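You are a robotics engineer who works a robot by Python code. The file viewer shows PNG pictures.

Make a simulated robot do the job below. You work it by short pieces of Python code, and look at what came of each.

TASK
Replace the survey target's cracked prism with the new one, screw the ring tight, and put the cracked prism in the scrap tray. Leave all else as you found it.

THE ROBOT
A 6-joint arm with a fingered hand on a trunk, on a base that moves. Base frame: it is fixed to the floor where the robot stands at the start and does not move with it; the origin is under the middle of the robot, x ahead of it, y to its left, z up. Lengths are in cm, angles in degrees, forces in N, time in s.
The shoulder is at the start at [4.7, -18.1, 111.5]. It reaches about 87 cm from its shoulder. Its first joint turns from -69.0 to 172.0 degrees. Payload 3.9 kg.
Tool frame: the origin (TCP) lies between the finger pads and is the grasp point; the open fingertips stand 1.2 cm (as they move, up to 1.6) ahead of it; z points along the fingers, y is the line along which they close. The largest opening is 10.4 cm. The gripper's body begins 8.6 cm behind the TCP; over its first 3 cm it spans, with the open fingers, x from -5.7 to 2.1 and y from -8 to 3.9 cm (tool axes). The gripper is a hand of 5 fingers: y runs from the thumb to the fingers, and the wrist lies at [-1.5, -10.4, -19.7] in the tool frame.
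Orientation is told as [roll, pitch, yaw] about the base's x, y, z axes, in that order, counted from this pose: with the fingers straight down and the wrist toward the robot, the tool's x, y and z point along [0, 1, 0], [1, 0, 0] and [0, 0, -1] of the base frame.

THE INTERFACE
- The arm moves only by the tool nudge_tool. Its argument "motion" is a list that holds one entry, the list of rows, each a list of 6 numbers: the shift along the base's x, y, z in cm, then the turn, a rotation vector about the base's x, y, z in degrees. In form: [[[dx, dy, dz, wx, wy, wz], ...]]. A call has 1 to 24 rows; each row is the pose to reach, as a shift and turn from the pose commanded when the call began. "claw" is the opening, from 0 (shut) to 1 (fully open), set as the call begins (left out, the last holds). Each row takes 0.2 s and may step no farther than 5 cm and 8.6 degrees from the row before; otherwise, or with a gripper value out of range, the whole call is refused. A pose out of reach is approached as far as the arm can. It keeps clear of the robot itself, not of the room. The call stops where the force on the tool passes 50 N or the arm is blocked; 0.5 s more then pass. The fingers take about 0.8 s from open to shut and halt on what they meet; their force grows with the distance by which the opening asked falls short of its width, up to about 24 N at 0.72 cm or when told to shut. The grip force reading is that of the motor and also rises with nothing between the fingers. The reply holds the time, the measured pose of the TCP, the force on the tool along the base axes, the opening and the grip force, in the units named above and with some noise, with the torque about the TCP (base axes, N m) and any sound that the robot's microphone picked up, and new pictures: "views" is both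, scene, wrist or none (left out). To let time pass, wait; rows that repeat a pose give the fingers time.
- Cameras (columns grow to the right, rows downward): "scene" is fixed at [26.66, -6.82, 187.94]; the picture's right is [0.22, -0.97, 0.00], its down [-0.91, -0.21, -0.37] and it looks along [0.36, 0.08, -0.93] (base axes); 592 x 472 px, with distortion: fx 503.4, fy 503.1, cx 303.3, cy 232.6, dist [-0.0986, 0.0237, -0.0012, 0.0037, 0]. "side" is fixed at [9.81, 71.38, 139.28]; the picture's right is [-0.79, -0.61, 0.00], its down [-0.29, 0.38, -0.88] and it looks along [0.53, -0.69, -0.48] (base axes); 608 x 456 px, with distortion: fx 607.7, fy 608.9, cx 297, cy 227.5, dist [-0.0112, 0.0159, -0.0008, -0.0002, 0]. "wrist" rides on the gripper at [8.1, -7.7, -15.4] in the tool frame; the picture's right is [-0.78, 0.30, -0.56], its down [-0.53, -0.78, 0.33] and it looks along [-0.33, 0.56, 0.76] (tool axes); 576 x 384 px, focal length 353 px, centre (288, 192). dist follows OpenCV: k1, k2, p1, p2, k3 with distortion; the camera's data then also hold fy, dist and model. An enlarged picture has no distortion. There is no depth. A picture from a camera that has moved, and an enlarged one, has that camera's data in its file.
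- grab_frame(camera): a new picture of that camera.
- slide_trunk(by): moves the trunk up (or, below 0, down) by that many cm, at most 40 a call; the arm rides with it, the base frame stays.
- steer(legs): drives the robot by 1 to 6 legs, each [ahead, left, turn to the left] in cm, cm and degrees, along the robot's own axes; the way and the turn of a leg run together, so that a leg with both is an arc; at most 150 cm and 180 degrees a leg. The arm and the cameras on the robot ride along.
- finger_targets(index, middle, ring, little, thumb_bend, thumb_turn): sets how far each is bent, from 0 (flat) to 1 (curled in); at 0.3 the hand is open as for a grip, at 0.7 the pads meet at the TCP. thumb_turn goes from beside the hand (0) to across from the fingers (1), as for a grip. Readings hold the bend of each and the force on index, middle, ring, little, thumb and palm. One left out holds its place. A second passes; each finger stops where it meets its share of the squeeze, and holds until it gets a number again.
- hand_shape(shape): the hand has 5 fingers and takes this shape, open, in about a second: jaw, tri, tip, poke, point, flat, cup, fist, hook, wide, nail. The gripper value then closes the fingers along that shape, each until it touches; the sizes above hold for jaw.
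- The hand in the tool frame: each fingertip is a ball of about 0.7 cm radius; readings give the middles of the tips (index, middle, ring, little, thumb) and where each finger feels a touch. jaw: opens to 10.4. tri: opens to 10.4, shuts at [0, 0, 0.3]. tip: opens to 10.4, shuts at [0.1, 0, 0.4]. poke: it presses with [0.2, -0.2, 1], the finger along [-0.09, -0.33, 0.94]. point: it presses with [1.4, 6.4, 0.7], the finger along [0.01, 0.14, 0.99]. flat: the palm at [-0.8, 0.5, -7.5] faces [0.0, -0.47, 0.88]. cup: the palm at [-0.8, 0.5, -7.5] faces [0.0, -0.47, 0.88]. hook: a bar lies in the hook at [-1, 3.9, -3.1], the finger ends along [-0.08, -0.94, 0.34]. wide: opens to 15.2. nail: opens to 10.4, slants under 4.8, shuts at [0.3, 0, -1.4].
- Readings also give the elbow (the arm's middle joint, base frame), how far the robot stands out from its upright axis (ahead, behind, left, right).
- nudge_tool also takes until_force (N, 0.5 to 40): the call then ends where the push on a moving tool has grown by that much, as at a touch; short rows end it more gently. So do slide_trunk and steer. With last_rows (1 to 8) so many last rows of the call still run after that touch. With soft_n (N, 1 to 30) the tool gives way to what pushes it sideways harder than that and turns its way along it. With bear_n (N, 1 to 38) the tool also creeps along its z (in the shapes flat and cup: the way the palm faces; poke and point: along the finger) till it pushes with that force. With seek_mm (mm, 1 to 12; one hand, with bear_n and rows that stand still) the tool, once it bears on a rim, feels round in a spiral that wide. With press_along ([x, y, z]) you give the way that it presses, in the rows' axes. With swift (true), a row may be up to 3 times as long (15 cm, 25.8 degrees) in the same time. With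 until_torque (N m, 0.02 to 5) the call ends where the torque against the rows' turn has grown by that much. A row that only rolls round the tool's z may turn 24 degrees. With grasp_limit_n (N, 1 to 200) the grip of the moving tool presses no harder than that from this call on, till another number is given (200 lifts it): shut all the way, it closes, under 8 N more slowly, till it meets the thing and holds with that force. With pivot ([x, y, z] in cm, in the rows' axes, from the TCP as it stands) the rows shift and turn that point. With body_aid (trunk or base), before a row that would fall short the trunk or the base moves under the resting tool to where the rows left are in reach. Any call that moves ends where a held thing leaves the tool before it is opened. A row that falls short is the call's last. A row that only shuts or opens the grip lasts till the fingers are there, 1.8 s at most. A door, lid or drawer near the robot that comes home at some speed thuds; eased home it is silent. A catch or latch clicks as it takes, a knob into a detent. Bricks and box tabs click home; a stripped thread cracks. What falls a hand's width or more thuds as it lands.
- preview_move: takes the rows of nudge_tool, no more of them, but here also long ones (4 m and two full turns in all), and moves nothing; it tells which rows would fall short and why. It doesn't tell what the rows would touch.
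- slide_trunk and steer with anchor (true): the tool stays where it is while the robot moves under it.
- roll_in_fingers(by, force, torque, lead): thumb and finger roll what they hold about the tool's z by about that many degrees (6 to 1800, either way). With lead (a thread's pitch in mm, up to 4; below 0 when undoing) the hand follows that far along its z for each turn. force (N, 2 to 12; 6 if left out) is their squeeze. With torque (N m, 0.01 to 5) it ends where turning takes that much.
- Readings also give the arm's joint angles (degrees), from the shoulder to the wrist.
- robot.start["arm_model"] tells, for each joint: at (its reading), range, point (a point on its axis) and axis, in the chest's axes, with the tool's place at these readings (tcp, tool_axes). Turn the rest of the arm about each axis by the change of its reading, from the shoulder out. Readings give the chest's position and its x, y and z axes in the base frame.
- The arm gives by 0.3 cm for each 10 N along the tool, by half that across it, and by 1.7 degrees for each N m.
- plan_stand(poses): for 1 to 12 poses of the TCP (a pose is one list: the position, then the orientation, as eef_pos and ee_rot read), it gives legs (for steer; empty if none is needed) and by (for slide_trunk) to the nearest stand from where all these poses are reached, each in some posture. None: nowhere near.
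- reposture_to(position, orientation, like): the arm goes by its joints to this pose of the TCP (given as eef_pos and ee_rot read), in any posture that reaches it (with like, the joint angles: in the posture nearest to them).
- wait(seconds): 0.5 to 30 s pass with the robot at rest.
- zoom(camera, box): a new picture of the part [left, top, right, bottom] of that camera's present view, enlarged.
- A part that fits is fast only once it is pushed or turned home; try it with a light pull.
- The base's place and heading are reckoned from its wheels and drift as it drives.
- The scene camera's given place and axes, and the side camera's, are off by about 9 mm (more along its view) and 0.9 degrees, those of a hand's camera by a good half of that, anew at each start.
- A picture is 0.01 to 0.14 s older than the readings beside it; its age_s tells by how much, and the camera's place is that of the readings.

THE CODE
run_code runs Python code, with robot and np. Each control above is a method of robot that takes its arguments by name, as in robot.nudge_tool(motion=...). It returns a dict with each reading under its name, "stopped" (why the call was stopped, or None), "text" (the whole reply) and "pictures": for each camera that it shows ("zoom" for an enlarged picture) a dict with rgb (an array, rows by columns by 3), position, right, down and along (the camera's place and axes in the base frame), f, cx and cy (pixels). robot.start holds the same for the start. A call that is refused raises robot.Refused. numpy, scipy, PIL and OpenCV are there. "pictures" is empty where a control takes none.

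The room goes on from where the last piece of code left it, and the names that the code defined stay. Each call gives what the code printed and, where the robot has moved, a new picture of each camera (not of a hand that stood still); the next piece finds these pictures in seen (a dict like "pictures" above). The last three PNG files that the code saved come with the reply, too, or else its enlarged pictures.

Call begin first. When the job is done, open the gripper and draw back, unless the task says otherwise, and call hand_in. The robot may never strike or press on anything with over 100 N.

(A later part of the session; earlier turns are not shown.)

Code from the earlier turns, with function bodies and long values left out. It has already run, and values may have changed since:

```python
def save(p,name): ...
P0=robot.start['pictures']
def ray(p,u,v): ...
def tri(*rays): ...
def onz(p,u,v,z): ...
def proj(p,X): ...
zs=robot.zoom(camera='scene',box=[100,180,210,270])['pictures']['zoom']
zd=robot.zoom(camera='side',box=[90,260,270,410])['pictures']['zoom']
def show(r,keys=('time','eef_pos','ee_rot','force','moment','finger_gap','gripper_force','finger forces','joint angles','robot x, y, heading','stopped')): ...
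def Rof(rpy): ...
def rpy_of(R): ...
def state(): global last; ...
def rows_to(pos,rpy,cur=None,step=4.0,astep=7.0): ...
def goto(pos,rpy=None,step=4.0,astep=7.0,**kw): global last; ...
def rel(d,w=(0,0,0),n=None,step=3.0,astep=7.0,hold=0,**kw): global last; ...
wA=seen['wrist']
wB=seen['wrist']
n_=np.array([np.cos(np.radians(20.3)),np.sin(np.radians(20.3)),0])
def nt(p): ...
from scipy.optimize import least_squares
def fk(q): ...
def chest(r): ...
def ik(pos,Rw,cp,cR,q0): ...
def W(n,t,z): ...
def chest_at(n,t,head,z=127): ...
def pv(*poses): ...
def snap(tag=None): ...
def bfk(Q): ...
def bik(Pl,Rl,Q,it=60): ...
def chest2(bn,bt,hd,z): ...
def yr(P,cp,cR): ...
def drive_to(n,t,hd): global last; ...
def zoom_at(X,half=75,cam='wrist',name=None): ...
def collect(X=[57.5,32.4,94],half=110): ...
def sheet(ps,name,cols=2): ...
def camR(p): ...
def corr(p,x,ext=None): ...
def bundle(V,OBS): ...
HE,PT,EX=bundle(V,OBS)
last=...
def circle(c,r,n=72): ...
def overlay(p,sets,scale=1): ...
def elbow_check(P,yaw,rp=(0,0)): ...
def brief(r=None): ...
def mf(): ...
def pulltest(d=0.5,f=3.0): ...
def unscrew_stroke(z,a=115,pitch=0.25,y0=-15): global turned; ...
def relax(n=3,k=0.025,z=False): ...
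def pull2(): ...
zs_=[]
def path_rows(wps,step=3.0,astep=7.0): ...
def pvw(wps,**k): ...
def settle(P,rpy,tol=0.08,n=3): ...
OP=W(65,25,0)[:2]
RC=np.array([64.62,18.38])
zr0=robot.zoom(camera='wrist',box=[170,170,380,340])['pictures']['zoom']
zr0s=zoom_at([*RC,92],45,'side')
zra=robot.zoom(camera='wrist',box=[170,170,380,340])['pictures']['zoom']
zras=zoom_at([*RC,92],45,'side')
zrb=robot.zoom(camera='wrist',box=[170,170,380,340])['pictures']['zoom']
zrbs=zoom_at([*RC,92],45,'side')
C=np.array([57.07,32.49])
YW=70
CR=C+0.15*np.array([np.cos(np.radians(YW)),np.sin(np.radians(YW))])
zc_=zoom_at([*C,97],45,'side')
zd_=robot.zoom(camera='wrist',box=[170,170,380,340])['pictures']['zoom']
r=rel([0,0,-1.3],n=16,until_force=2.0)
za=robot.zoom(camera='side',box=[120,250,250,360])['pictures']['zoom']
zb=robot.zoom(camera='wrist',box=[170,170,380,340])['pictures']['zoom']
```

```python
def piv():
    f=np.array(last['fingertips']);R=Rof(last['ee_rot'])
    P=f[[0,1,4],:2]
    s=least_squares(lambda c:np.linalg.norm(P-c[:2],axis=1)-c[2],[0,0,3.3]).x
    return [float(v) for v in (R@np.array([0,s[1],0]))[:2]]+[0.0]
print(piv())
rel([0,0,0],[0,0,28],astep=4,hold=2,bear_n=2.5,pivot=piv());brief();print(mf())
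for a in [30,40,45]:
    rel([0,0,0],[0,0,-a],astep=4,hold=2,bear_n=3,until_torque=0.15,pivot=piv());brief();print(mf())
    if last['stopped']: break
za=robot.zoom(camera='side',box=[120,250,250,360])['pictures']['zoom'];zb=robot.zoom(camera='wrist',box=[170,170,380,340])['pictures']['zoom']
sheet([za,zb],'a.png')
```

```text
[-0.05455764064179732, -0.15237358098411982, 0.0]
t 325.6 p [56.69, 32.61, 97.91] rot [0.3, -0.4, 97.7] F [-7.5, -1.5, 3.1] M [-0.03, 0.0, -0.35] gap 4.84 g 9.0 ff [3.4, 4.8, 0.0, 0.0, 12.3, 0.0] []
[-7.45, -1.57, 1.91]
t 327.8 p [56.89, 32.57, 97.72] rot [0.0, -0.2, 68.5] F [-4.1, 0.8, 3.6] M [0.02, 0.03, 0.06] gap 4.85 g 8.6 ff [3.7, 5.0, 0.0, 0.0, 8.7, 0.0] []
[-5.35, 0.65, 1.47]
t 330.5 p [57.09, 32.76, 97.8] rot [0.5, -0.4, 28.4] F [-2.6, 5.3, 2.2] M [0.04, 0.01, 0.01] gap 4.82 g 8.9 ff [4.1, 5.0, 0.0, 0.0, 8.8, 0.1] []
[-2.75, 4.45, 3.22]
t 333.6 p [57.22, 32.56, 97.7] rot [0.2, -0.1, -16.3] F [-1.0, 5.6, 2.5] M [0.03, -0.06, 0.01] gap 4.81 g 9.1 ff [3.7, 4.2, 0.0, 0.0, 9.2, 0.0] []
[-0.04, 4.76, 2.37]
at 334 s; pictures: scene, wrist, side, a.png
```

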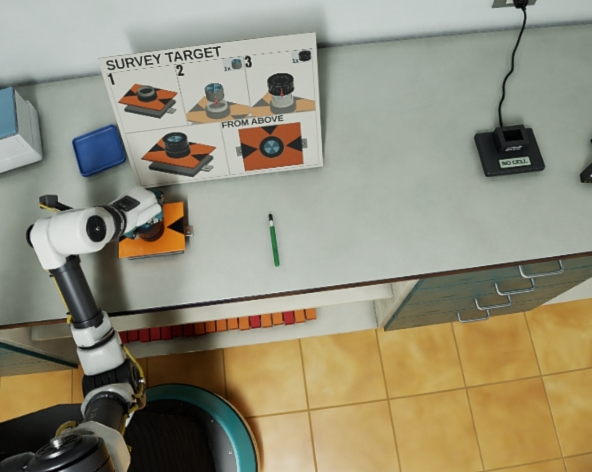

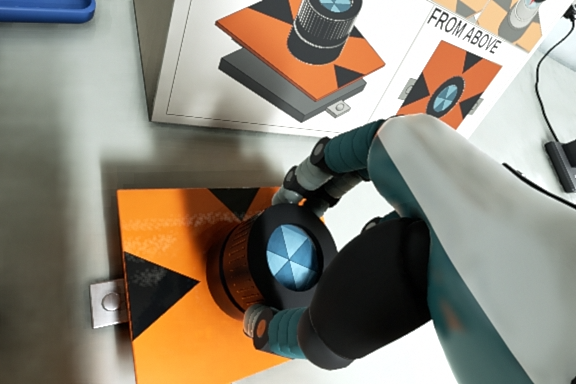

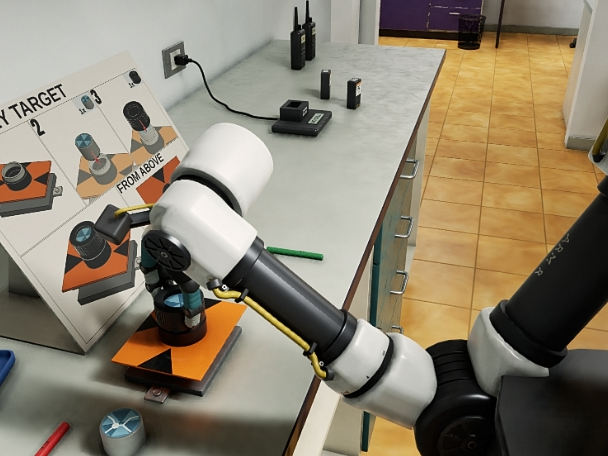

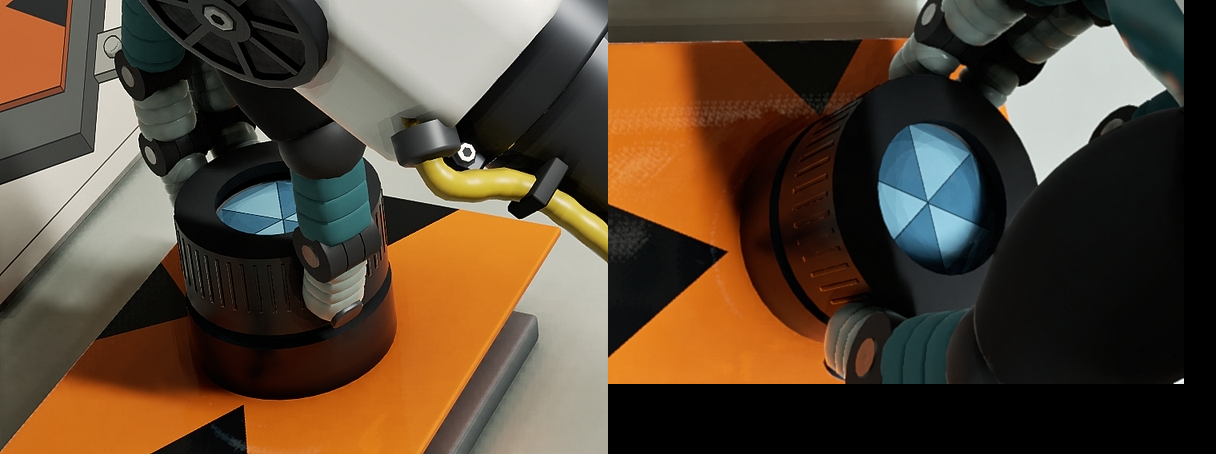

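```python
print('free?',pull2())
screwed=87
def screw_stroke(a=115,y0=100,tq=0.15,grip=14):
    global screwed
    z=97.3+0.15*max(0,1080-screwed)/360
    rel([0,0,0],hold=3,claw=0.68)
    goto([*C,z],[0,0,y0],astep=8);settle([*C,z],[0,0,y0],tol=0.1,n=2)
    rel([0,0,0],hold=6,claw=0.0,grasp_limit_n=grip)
    ya=last['ee_rot'][2]
    rel([0,0,-0.15*a/360-0.03],[0,0,-a],astep=5.5,hold=2,until_torque=tq)
    screwed+=ya-last['ee_rot'][2];brief();print('   ',round(screwed),mf())
    return last['stopped']
zs2_=[]
for k in range(2):
    st=screw_stroke()
    zs2_.append(robot.zoom(camera='side',box=[120,250,250,360])['pictures']['zoom'])
    if st: break
sheet(zs2_,'a.png')
```

```text
relaxed [57.23, 32.61, 97.72] [-0.39, 2.43, 0.44]
held 0.2 [-1.13, 2.67, -4.25]
free? False
t 352.4 p [57.1, 32.43, 97.64] rot [0.1, -0.1, -15.1] F [0.2, -0.3, 2.3] M [-0.01, 0.01, -0.02] gap 4.81 g 13.9 ff [7.4, 7.1, 0.0, 0.0, 13.3, 0.0] []
    202 [-0.28, 0.66, 1.7]
t 366.1 p [57.0, 32.46, 97.68] rot [-0.1, -0.3, -15.3] F [2.9, 0.0, -0.1] M [0.01, -0.02, 0.02] gap 4.79 g 13.9 ff [7.9, 8.2, 0.0, 0.0, 12.7, 0.1] []
    317 [2.58, -1.38, 0.0]
at 366 s; pictures: scene, wrist, side, a.png
```

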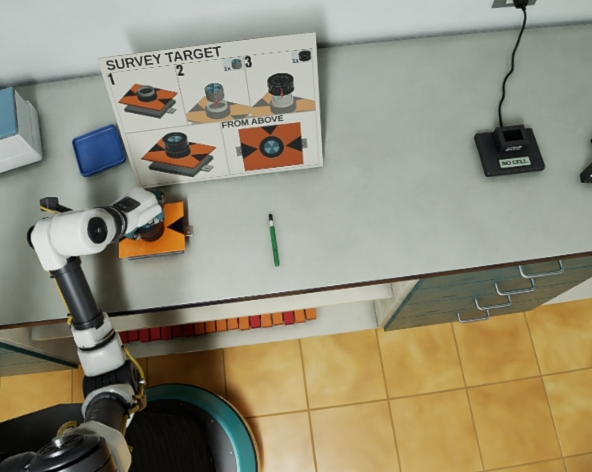

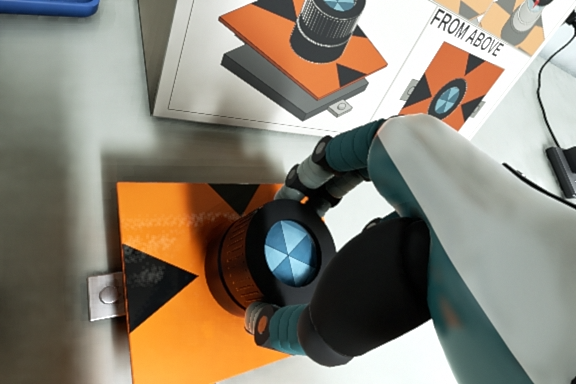

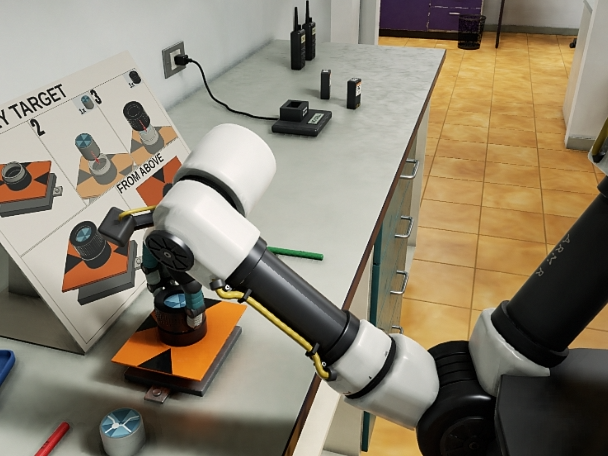

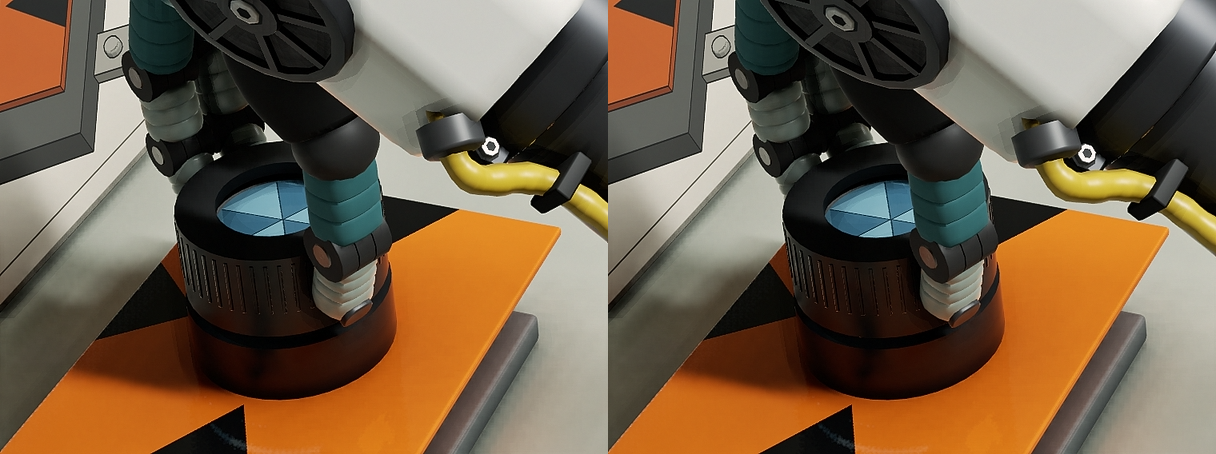

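```python
zs2_=[]
for k in range(8):
    st=screw_stroke(grip=18)
    if k%2==1 or st: zs2_.append(robot.zoom(camera='side',box=[120,250,250,360])['pictures']['zoom'])
    if st or last['moment'][2]>0.12: break
sheet(zs2_,'a.png');print(last['text'])
```

```text
t 379.0 p [57.09, 32.48, 97.47] rot [0.1, 0.2, -15.0] F [0.3, 0.6, 2.2] M [-0.02, -0.02, 0.01] gap 4.67 g 18.1 ff [8.7, 9.3, 0.0, 0.0, 17.9, 0.1] []
    432 [0.18, 0.56, 1.78]
t 392.6 p [57.33, 32.4, 97.63] rot [0.1, -0.3, -15.3] F [3.5, 1.1, 1.6] M [-0.03, -0.04, 0.01] gap 4.55 g 18.1 ff [9.7, 10.0, 0.0, 0.1, 16.2, 0.0] []
    547 [3.23, -0.01, 1.56]
t 404.7 p [57.1, 32.39, 97.53] rot [-0.1, 0.3, -15.2] F [0.9, -1.8, 0.1] M [-0.02, -0.08, 0.02] gap 4.56 g 17.8 ff [8.9, 9.6, 0.0, 0.0, 16.9, 0.0] []
    662 [0.97, -3.17, -0.32]
t 418.0 p [57.02, 32.29, 97.49] rot [0.1, 0.1, -14.8] F [0.0, -2.8, -0.5] M [-0.01, -0.02, 0.02] gap 4.74 g 17.7 ff [8.5, 9.7, 0.0, 0.0, 17.2, 0.1] []
    777 [0.71, -2.99, 0.23]
t 431.1 p [57.01, 32.45, 97.26] rot [0.1, -0.2, -15.1] F [3.1, 0.0, 1.6] M [-0.02, -0.08, 0.05] gap 4.57 g 18.1 ff [10.6, 9.5, 0.1, 0.0, 17.3, 0.1] []
    892 [1.73, -0.48, 1.3]
t 443.5 p [57.07, 32.4, 97.26] rot [-0.3, 0.2, -15.1] F [-2.0, 1.9, 1.0] M [0.01, -0.01, 0.03] gap 4.68 g 17.7 ff [8.1, 8.4, 0.0, 0.0, 17.7, 0.0] []
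    1007 [-1.52, 1.25, 0.2]
STOP stopped in row 10: the torque grew by the amount asked; the commanded pose is now the measured one
t 453.7 p [57.2, 32.5, 97.31] rot [0.7, -0.2, 54.4] F [-0.3, 2.7, 0.6] M [-0.01, 0.0, 0.15] gap 4.65 g 18.1 ff [9.8, 9.0, 0.0, 0.1, 16.7, 0.0] []
    1053 None
time: 453.7
eef_pos: [57.2, 32.5, 97.31]
ee_rot: [0.7, -0.2, 54.4]
force: [-0.3, 2.7, 0.6]
moment: [-0.01, 0.0, 0.15]
finger_gap: 4.65
gripper_force: 18.1
shape: tri
bend: [0.51, 0.52, 1.0, 1.0, 0.53, 1.0]
finger forces: [9.8, 9.0, 0.0, 0.1, 16.7, 0.0]
fingertips: [[0.92, 3.1, 0.45], [-0.89, 3.08, 0.44], [-2.47, -0.38, -6.51], [-3.7, -0.61, -7.12], [0.02, -3.31, 0.34]]
touch: [[0.76, 2.73, 0.4], [-0.7, 2.69, 0.37], -, -, [0.04, -2.89, 0.28]]
joint angles: [16.6, 28.1, 0.0, 119.6, 40.8, -93.7, -4.4]
elbow: [29.46, 10.3, 99.59]
joints allow a turn about the tool's z of: [110.0, -60.0]
trunk travel left (down, up): [-37.3, 8.4]
robot x, y, heading: [1.9, 32.93, 30.3]
stands out: [54.0, 31.6, 28.6, 41.0]
chest position: [0.3, 31.26, 127.04]
chest axes: [[0.8619, 0.5066, -0.0209], [-0.5066, 0.8621, 0.0033], [0.0197, 0.0078, 0.9998]]
stopped in row 10: the torque grew by the amount asked; the commanded pose is now the measured one
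at 454 s; pictures: scene, wrist, side, a.png
```

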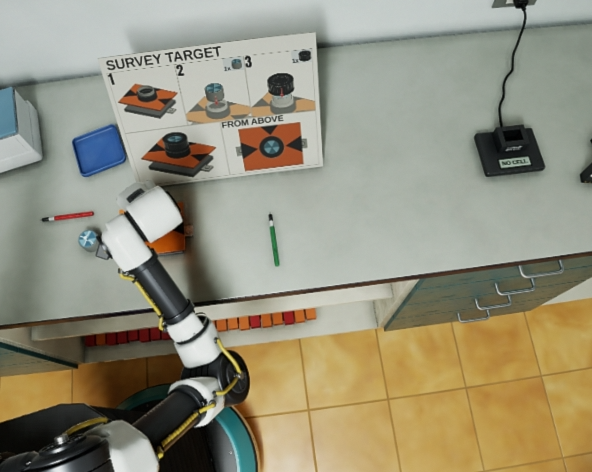

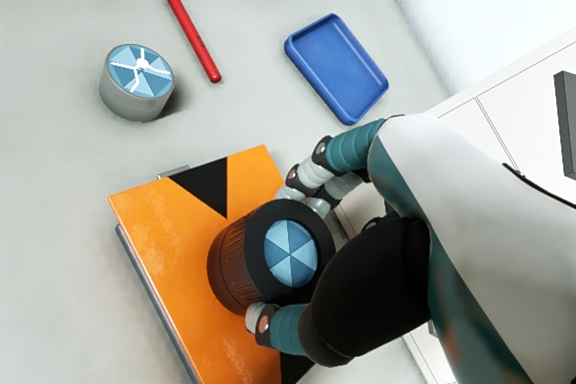

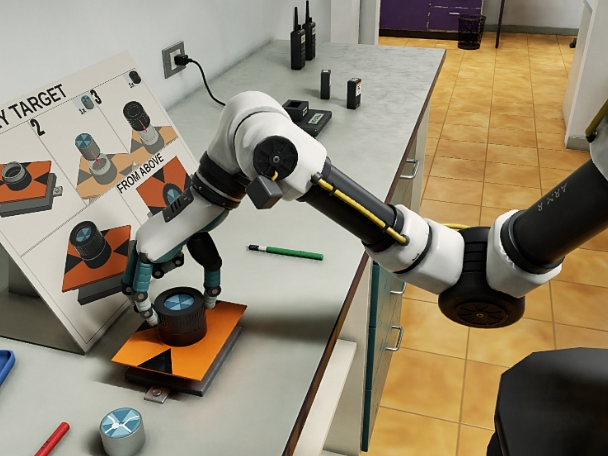

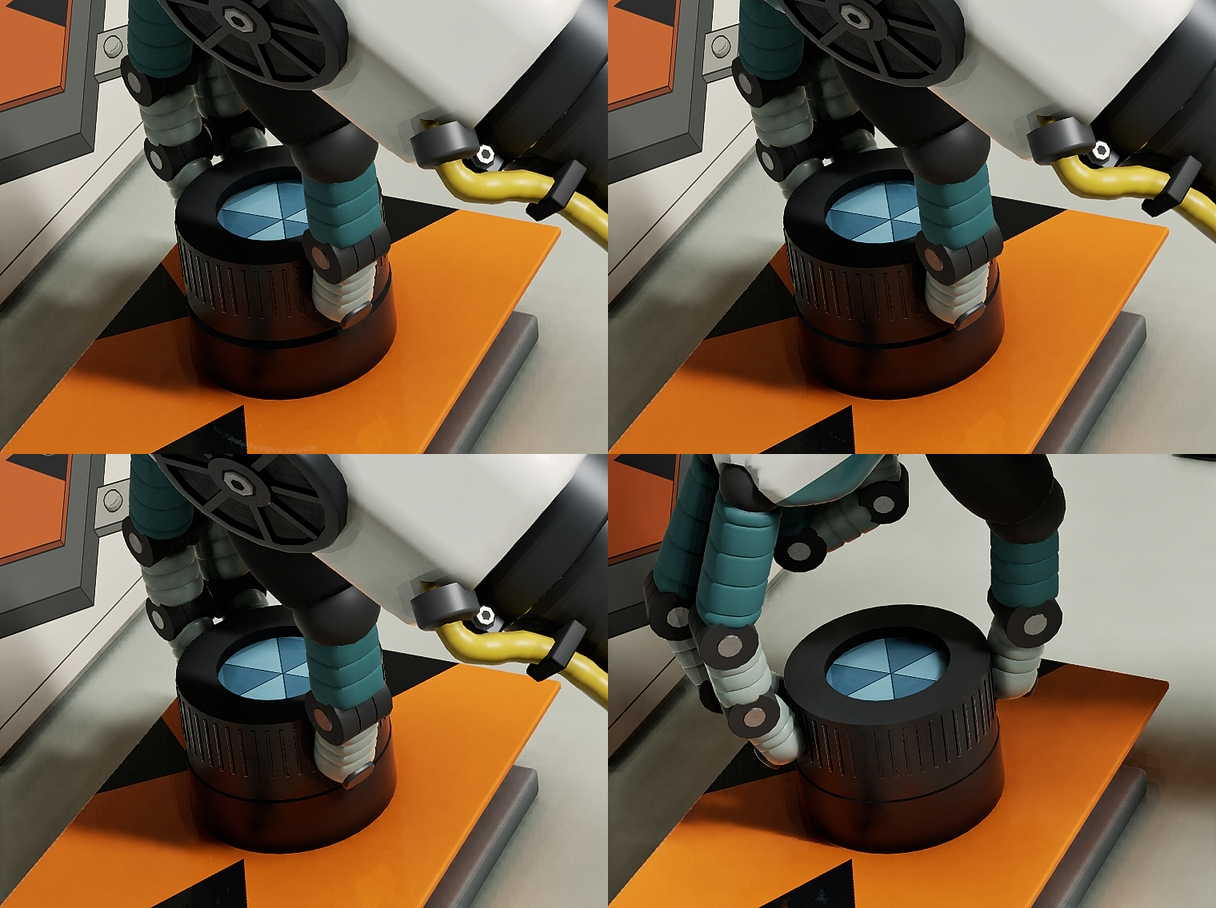

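```python
rel([0,0,0],hold=4,claw=0.0,grasp_limit_n=200);relax(2);brief()
y_s=last['ee_rot'][2]
for i in range(16):
    rel([0,0,0],[0,0,-3],n=2,hold=2)
    print(round(y_s-last['ee_rot'][2],1),last['moment'],mf(),last['fingertips'][0],last['fingertips'][4],[l for l in last['text'].split('\n') if 'sound' in l or 'crack' in l or 'click' in l])
    if last['moment'][2]>0.52: break
za=robot.zoom(camera='side',box=[120,250,250,360])['pictures']['zoom'];zb=robot.zoom(camera='wrist',box=[170,170,380,340])['pictures']['zoom']
sheet([za,zb],'a.png')
```

```text
relaxed [57.28, 32.45, 97.43] [0.86, -1.05, 0.35]
t 457.5 p [57.28, 32.45, 97.43] rot [0.6, -0.1, 54.7] F [0.9, -1.3, -0.2] M [0.01, -0.02, 0.21] gap 4.39 g 24.2 ff [12.9, 11.3, 0.1, 0.0, 24.2, 0.1] []
3.0 [0.03, 0.0, 0.3] [0.87, -0.23, -0.59] [0.92, 3.1, 0.45] [-0.15, -3.27, 0.26] []
5.8 [0.0, -0.01, 0.35] [-0.09, -0.37, 0.1] [0.92, 3.1, 0.45] [0.06, -3.25, 0.32] []
8.9 [0.0, -0.03, 0.35] [-0.16, -0.28, -0.19] [0.92, 3.1, 0.45] [0.06, -3.25, 0.32] []
11.7 [-0.01, -0.01, 0.37] [0.33, -0.13, 0.35] [0.92, 3.1, 0.45] [0.06, -3.25, 0.32] []
14.5 [-0.01, -0.01, 0.45] [-0.73, -0.63, 0.0] [0.92, 3.1, 0.45] [-0.11, -3.3, 0.27] []
17.3 [0.0, -0.03, 0.68] [-0.88, 0.26, 0.14] [0.92, 3.1, 0.45] [-0.11, -3.27, 0.33] []
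at 463 s; pictures: scene, wrist, side, a.png
```

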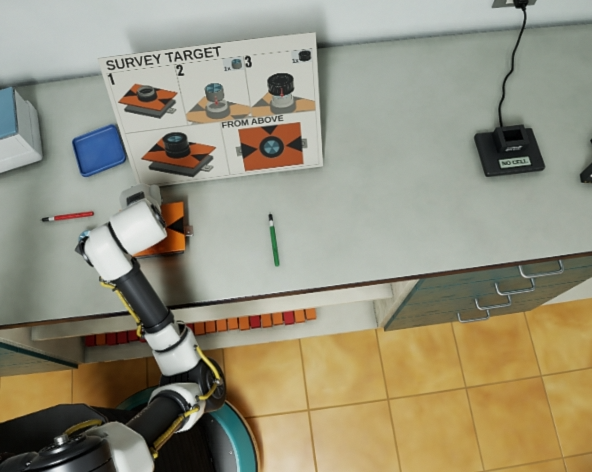

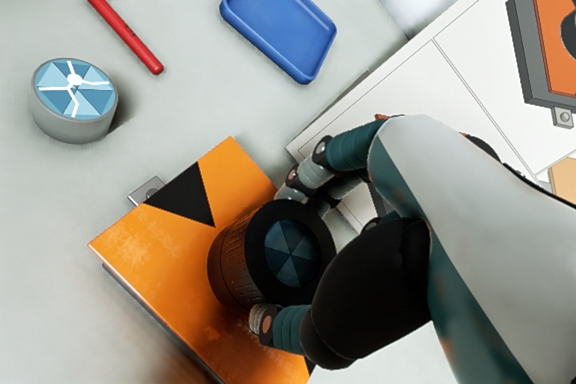

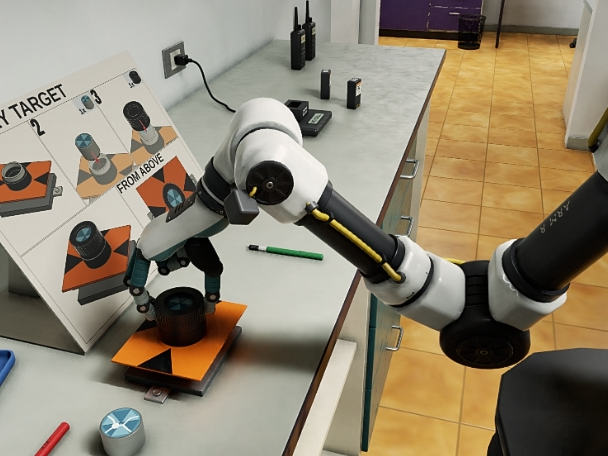

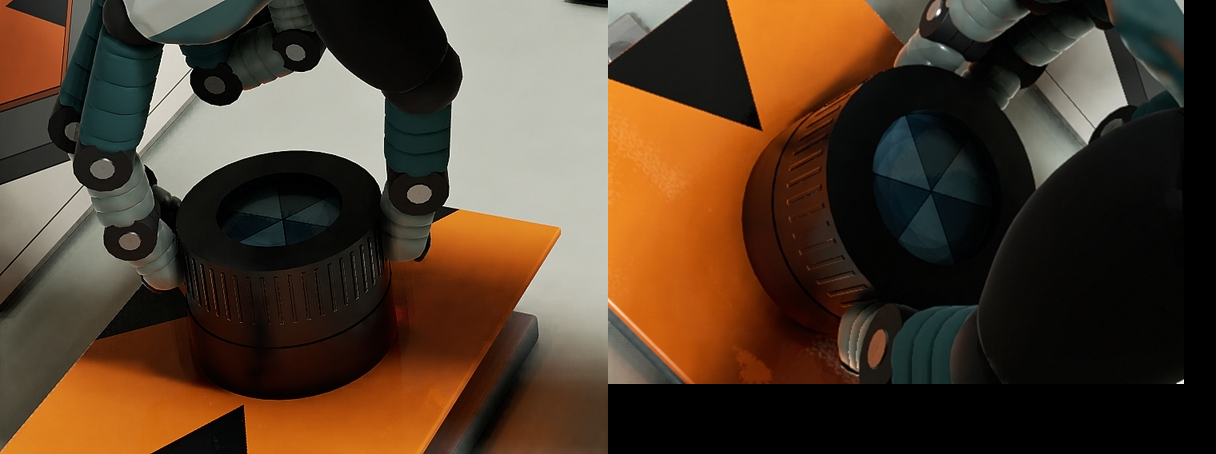

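```python
rel([0,0,0],hold=4,claw=0.7);brief()
goto([*C,101],[0,0,40],step=1.2)
goto([*C,101],[0,0,70]);
za=robot.zoom(camera='side',box=[90,260,270,410])['pictures']['zoom']
goto([*OP,99.8],[0,0,70],step=2.5,claw=0.55)
goto([*OP,96.5],[0,0,70],step=2);settle([*OP,96.5],[0,0,70]);brief()
zo=robot.zoom(camera='wrist',box=[170,170,380,340])['pictures']['zoom']
zb=robot.zoom(camera='scene',box=[100,180,210,270])['pictures']['zoom']
sheet([za,zd,zb,zs,overlay(corr(zo,HE),[circle([*OP,92.9],2.0)])],'a.png')
```

```text
t 464.8 p [57.26, 32.47, 97.47] rot [0.6, -0.2, 36.4] F [0.6, -0.7, 0.1] M [0.02, 0.0, 0.02] gap 7.35 g 0.0 ff [0.0, 0.0, 0.0, 0.0, 0.1, 0.1] []
t 473.1 p [52.37, 46.11, 96.56] rot [0.1, -0.2, 69.8] F [-0.2, -0.2, -0.2] M [-0.02, 0.02, 0.0] gap 5.64 g 0.0 ff [0.0, 0.0, 0.1, 0.0, 0.1, 0.0] []
at 473 s; pictures: scene, wrist, side, a.png
```

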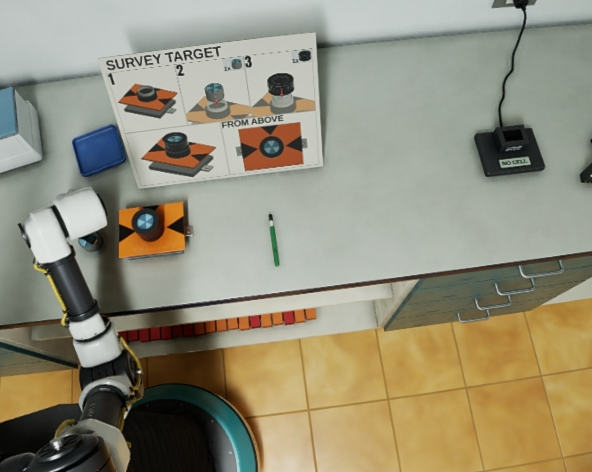

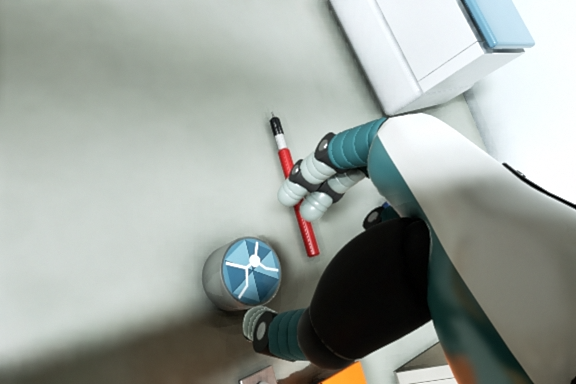

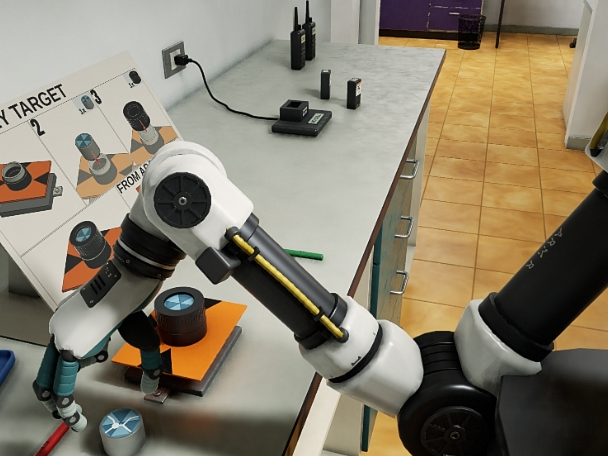

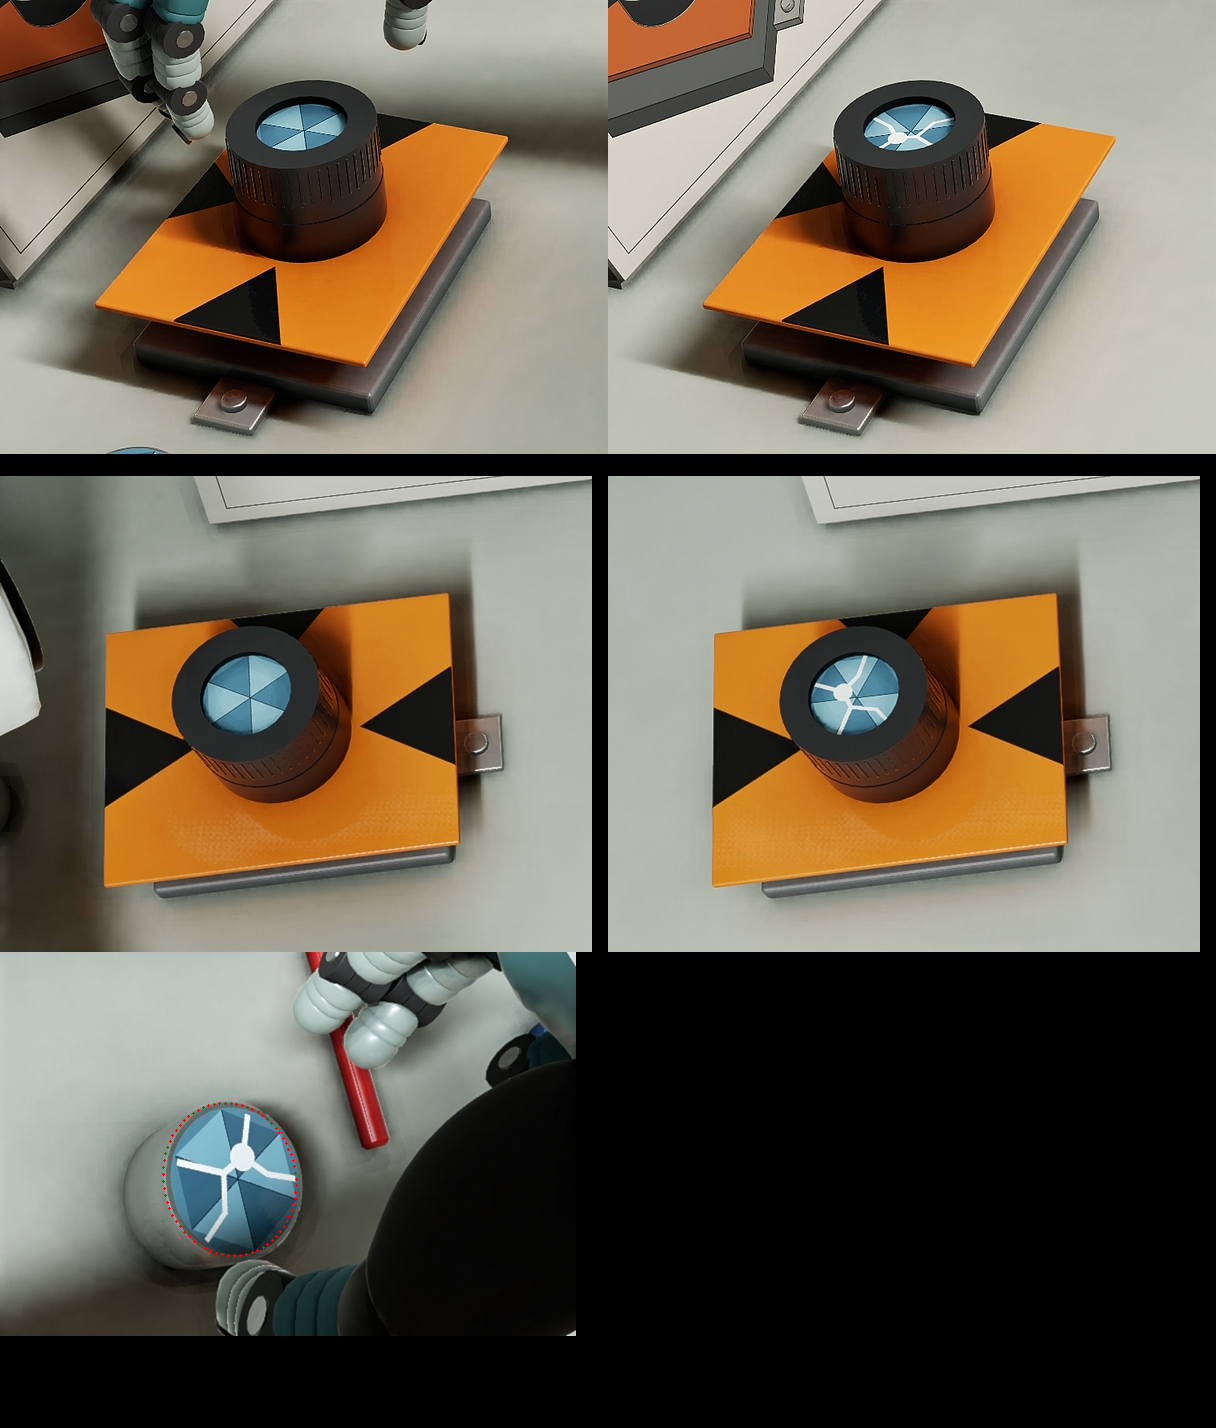

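```python
OP2=OP+np.array([0.1,0.05])
goto([*OP2,92.4],[0,0,70],step=0.8,until_force=2.5);settle([*OP2,92.35],[0,0,70]);brief()
r=rel([0,0,0],hold=9,claw=0.0,grasp_limit_n=12);brief();print(r.get('touch'))
rel([0,0,1],n=4,hold=2);print(mf())
goto([*OP2,99.5],[0,0,70],step=1.5);brief()
if last['gripper_force']>6 and 3<last['finger_gap']<4.2:
    last=robot.steer(legs=[[0,0,32]]);show(last);print(nt(np.array(last['eef_pos'])),last['elbow'])
```

```text
t 476.8 p [52.39, 46.09, 92.38] rot [-0.3, 0.2, 69.8] F [0.3, 0.1, -0.9] M [0.01, 0.03, 0.0] gap 5.64 g 0.2 ff [0.0, 0.1, 0.1, 0.0, 0.0, 0.1] []
t 480.0 p [52.37, 46.09, 92.36] rot [-0.3, 0.2, 69.8] F [-0.2, -0.6, 0.7] M [0.01, -0.01, -0.04] gap 3.47 g 12.1 ff [5.6, 6.1, 0.0, 0.1, 11.4, 0.0] []
[[0.7, 1.86, 0.37], [-0.62, 1.91, 0.42], None, None, [0.02, -2.12, 0.33]]
[0.21, 0.08, -0.81]
t 482.8 p [52.29, 45.99, 99.5] rot [0.3, 0.3, 70.3] F [0.2, -0.6, -1.6] M [0.01, -0.01, 0.02] gap 3.47 g 12.1 ff [5.6, 5.9, 0.0, 0.0, 11.4, 0.0] []
{'time': 484.6, 'eef_pos': [38.47, 70.04, 99.35], 'ee_rot': [0.4, 0.0, 101.2], 'force': [-0.2, -0.3, -0.8], 'moment': [-0.02, 0.01, -0.01], 'finger_gap': 3.44, 'gripper_force': 11.9, 'finger forces': [5.6, 5.1, 0.0, 0.0, 11.0, 0.0], 'joint angles': [29.3, -4.4, 0.0, 113.0, 19.7, -110.1, -26.8], 'robot x, y, heading': [2.26, 32.86, 61.2], 'stopped': None}
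[60.4 52.3 99.4] [25.18, 42.63, 99.37]
at 485 s; pictures: scene, wrist, side
```

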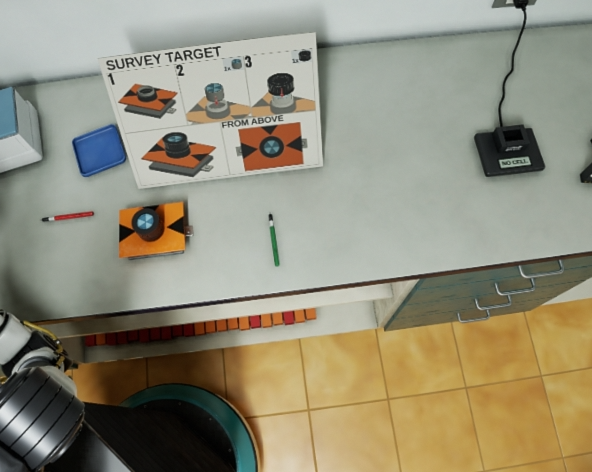

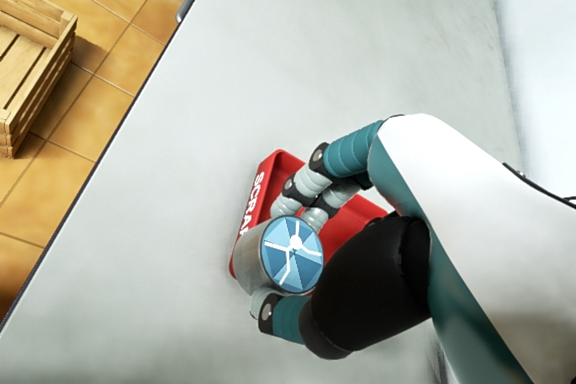

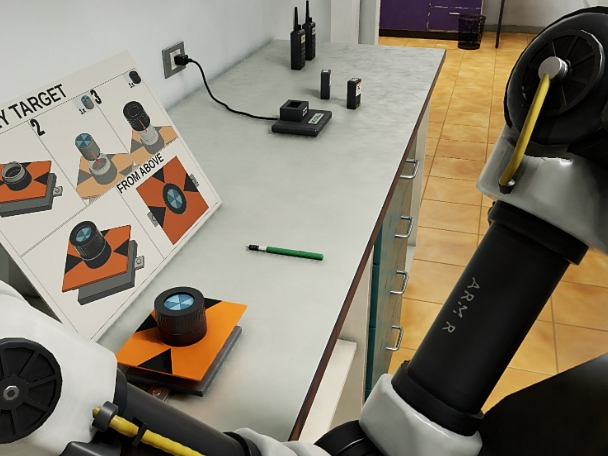

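```python
wC=corr(seen['wrist'],HE)
X,e=tri(ray(wC,279,150),ray(corr(wB,HE),308,194));print('far-left front rim corner',X,e,nt(X))
for zz in [92.3,93]:
    print(zz,[nt(onz(wC,*uv,zz)) for uv in [(279,150),(386,212)]],[nt(onz(corr(wB,HE),*uv,zz)) for uv in [(308,194),(362,227),(295,250)]],[nt(onz(corr(wA,HE),*uv,zz)) for uv in [(125,12),(214,37)]])
SP=W(69,56.5,0)[:2]
print(pvw([([*SP,100],[0,0,90]),([*SP,93],[0,0,90])]),elbow_check([*SP,93],90))
goto([*SP,100],[0,0,90],step=2);brief()
```

```text
far-left front rim corner [ 33.60285819  67.33100619 108.13488196] [0.18, 0.18] [ 54.9  51.5 108.1]
92.3 [array([62.3, 64. , 92.3]), array([75.6, 63.6, 92.3])] [array([65.4, 62.6, 92.3]), array([78.4, 61.4, 92.3]), array([64.5, 51.9, 92.3])] [array([62. , 53.7, 92.3]), array([76.2, 52.7, 92.3])]
93 [array([61.9, 63.5, 93. ]), array([74.9, 63.1, 93. ])] [array([64.9, 62.1, 93. ]), array([77.8, 60.9, 93. ]), array([64.1, 51.6, 93. ])] [array([61.7, 53. , 93. ]), array([75.8, 52. , 93. ])]
every row is in reach (0.0, array([ 35.,  -2.,  87.,  15., -88., -24.]), array([ 41.5,  32. , 101.1]))
t 486.3 p [45.24, 76.68, 100.11] rot [-0.1, 0.1, 89.6] F [0.3, 0.0, -1.1] M [0.01, -0.01, 0.02] gap 3.44 g 12.0 ff [5.6, 5.1, 0.0, 0.0, 10.9, 0.0] []
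at 486 s; pictures: scene, wrist, side
```

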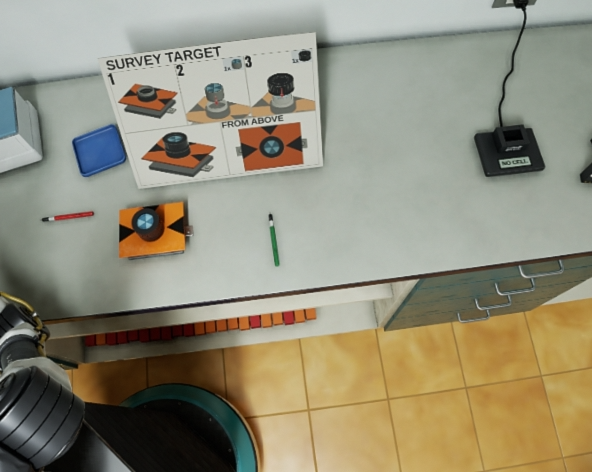

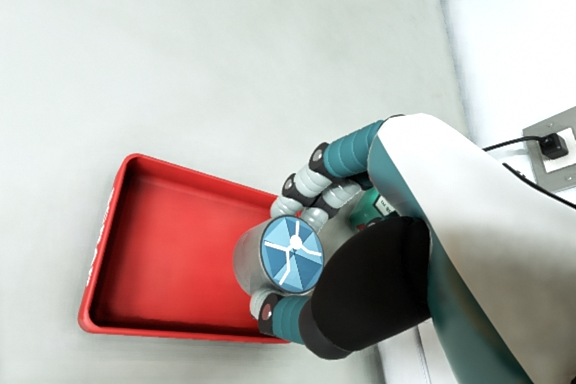

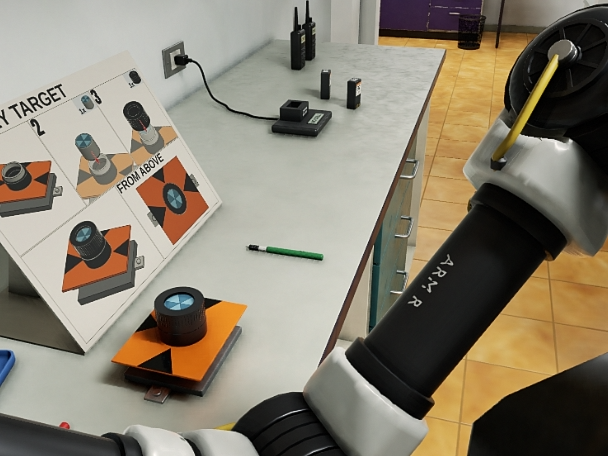

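```python
wD=corr(seen['wrist'],HE)
X,e=tri(ray(wC,279,150),ray(wD,135,154));print(nt(X),e)
zr=X[2]
a,b=onz(wD,131,152,zr),onz(wD,84,330,zr);c=onz(wD,277,195,zr);d=onz(wD,285,340,zr);print(nt(a),nt(b),nt(c),nt(d))
tm=(nt(c)[1]+nt(d)[1])/2
SP=W(69,tm,0)[:2]
for yw in [45,55,65,75]:
    t=pvw([([*SP,100],[0,0,yw]),([*SP,92.6],[0,0,yw])]);print(yw,t,elbow_check([*SP,92.6],yw))
    if t.startswith('every'): break
goto([*SP,99],[0,0,yw],step=2);brief()
goto([*SP,95.5],[0,0,yw],step=1,until_force=2.5);brief()
```

```text
[62.  63.6 92.8] [0.05, 0.05]
[61.8 63.6 92.8] [61.3 52.6 92.8] [73.3 63.3 92.8] [74.2 52.2 92.8]
45 would fall short: row 8, 9, 10 (row 8: the arm would meet the robot's body; short by 0.8 cm and 0.0 degrees; the last pose is in reach with the trunk moved by -10.0 cm; with body_aid the robot looks for a place from which the rows are in reach) (0.0, array([ 33., -15.,  82., -24., -79.,  17.]), array([ 35.8,  36.6, 101.4]))
55 every row is in reach (0.0, array([ 33., -12.,  84., -16., -80.,   7.]), array([ 36.6,  35.7, 101. ]))
t 487.7 p [44.69, 78.16, 99.0] rot [0.0, -0.3, 55.5] F [0.2, -0.4, -1.2] M [-0.04, -0.02, 0.01] gap 3.45 g 12.5 ff [5.4, 5.7, 0.1, 0.0, 11.2, 0.0] []
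t 489.6 p [44.51, 78.19, 95.44] rot [-0.1, 0.1, 54.8] F [0.7, 0.5, -0.8] M [0.0, -0.02, -0.01] gap 3.38 g 11.6 ff [6.2, 5.5, 0.1, 0.0, 11.3, 0.1] []
at 490 s; pictures: scene, wrist, side
```

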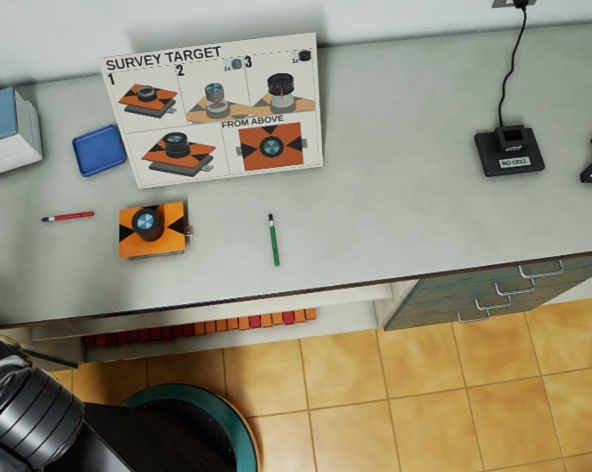

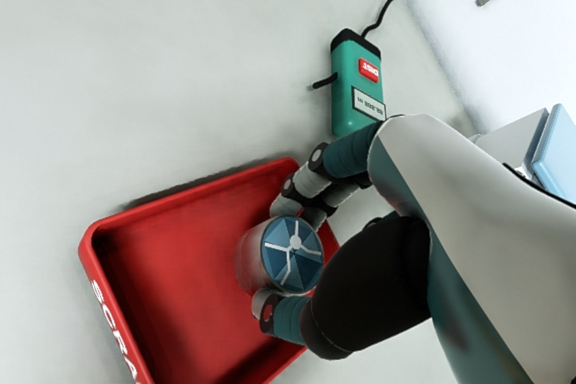

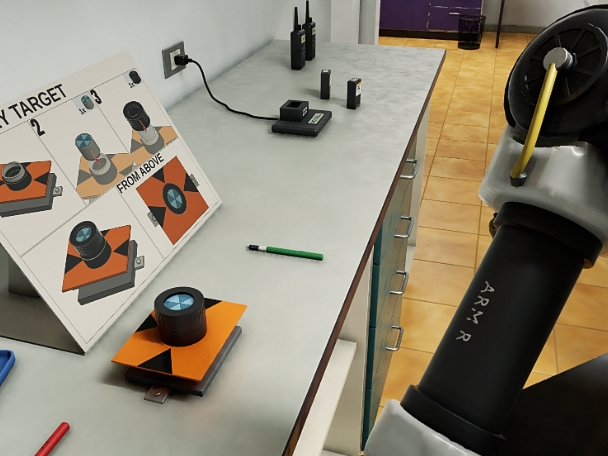

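```python
r=rel([0,0,-3.3],n=22,until_force=2.0);brief()
rel([0,0,-0.08],n=1,hold=2);print(mf())
if last['eef_pos'][2]<93.6:
    rel([0,0,0],hold=4,claw=0.55);brief()
    goto([*SP,101],[0,0,55],step=1.5);brief()
    print(pvw([([*SP,108],[0,0,70])]))
```

```text
STOP stopped in row 21: the force on the tool changed by as much as was asked; the commanded pose now lies on the row's line, as far along as the tool got
t 494.3 p [44.77, 78.14, 92.68] rot [-0.1, 0.0, 54.8] F [0.1, 0.4, 0.0] M [0.0, -0.05, -0.01] gap 3.38 g 11.8 ff [6.3, 5.5, 0.0, 0.0, 11.5, 0.0] []
[-0.44, 0.13, 1.13]
t 496.9 p [44.72, 78.04, 92.7] rot [-0.1, 0.0, 54.8] F [-0.1, -0.5, 0.5] M [-0.01, 0.02, 0.03] gap 5.75 g 0.0 ff [0.0, 0.1, 0.0, 0.0, 0.1, 0.0] []
t 498.5 p [44.66, 78.32, 100.89] rot [-0.1, 0.0, 54.8] F [0.6, -0.2, -0.3] M [0.01, 0.02, 0.01] gap 5.75 g 0.1 ff [0.0, 0.0, 0.1, 0.1, 0.1, 0.0] []
every row is in reach
at 498 s; pictures: scene, wrist, side
```

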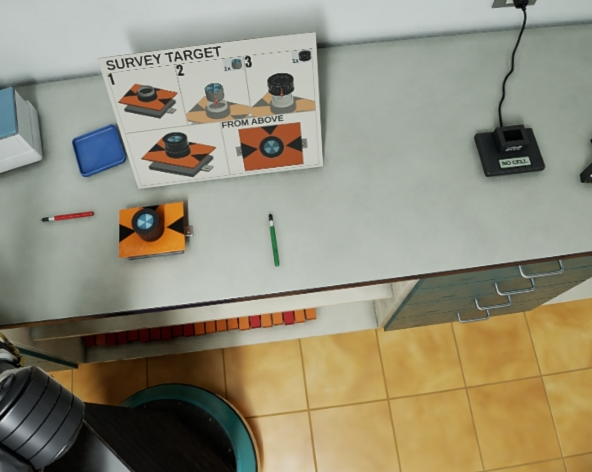

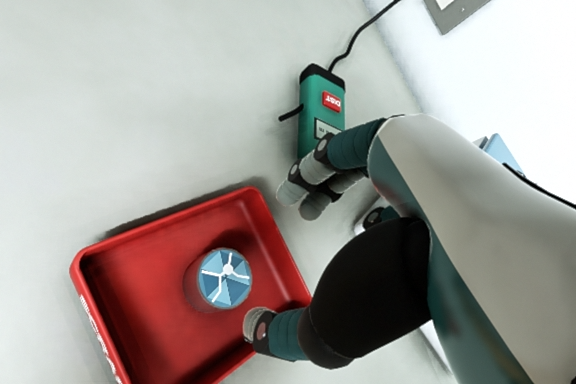

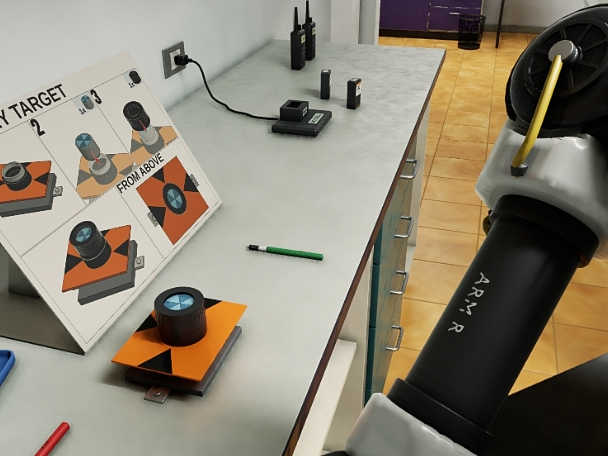

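```python
goto([*SP,108],[0,0,70],claw=1.0);brief()
last=robot.slide_trunk(by=6);brief()
x,y,h=last['robot x, y, heading'];c,s=np.cos(np.radians(h)),np.sin(np.radians(h));d=-8*n_[:2]
last=robot.steer(legs=[[float(c*d[0]+s*d[1]),float(-s*d[0]+c*d[1]),0]]);show(last)
sheet([last['pictures']['scene'],P0['scene']],'a.png')
za=robot.zoom(camera='side',box=[90,260,270,410])['pictures']['zoom']
zb=zoom_at([*SP,92],70)
sheet([za,zb],'b.png')
```

```text
t 499.7 p [44.6, 77.87, 108.13] rot [0.0, 0.1, 70.2] F [-0.3, 0.0, -0.1] M [0.0, 0.01, 0.01] gap 10.22 g 0.1 ff [0.0, 0.0, 0.0, 0.0, 0.0, 0.0] []
t 501.1 p [44.71, 77.95, 113.85] rot [0.2, 0.2, 70.3] F [-0.4, -0.3, -0.8] M [-0.01, 0.02, 0.0] gap 10.22 g 0.1 ff [0.1, 0.0, 0.1, 0.0, 0.0, 0.1] []
{'time': 502.9, 'eef_pos': [37.38, 75.23, 113.94], 'ee_rot': [0.2, 0.1, 70.3], 'force': [-0.9, 0.3, 0.2], 'moment': [0.0, 0.0, 0.0], 'finger_gap': 10.22, 'gripper_force': 0.1, 'finger forces': [0.0, 0.0, 0.0, 0.0, 0.0, 0.1], 'joint angles': [48.1, -9.2, 0.0, 90.8, -3.6, -102.2, -6.2], 'robot x, y, heading': [-5.74, 29.96, 61.4], 'stopped': None}
at 503 s; pictures: scene, wrist, side, a.png, b.png
```

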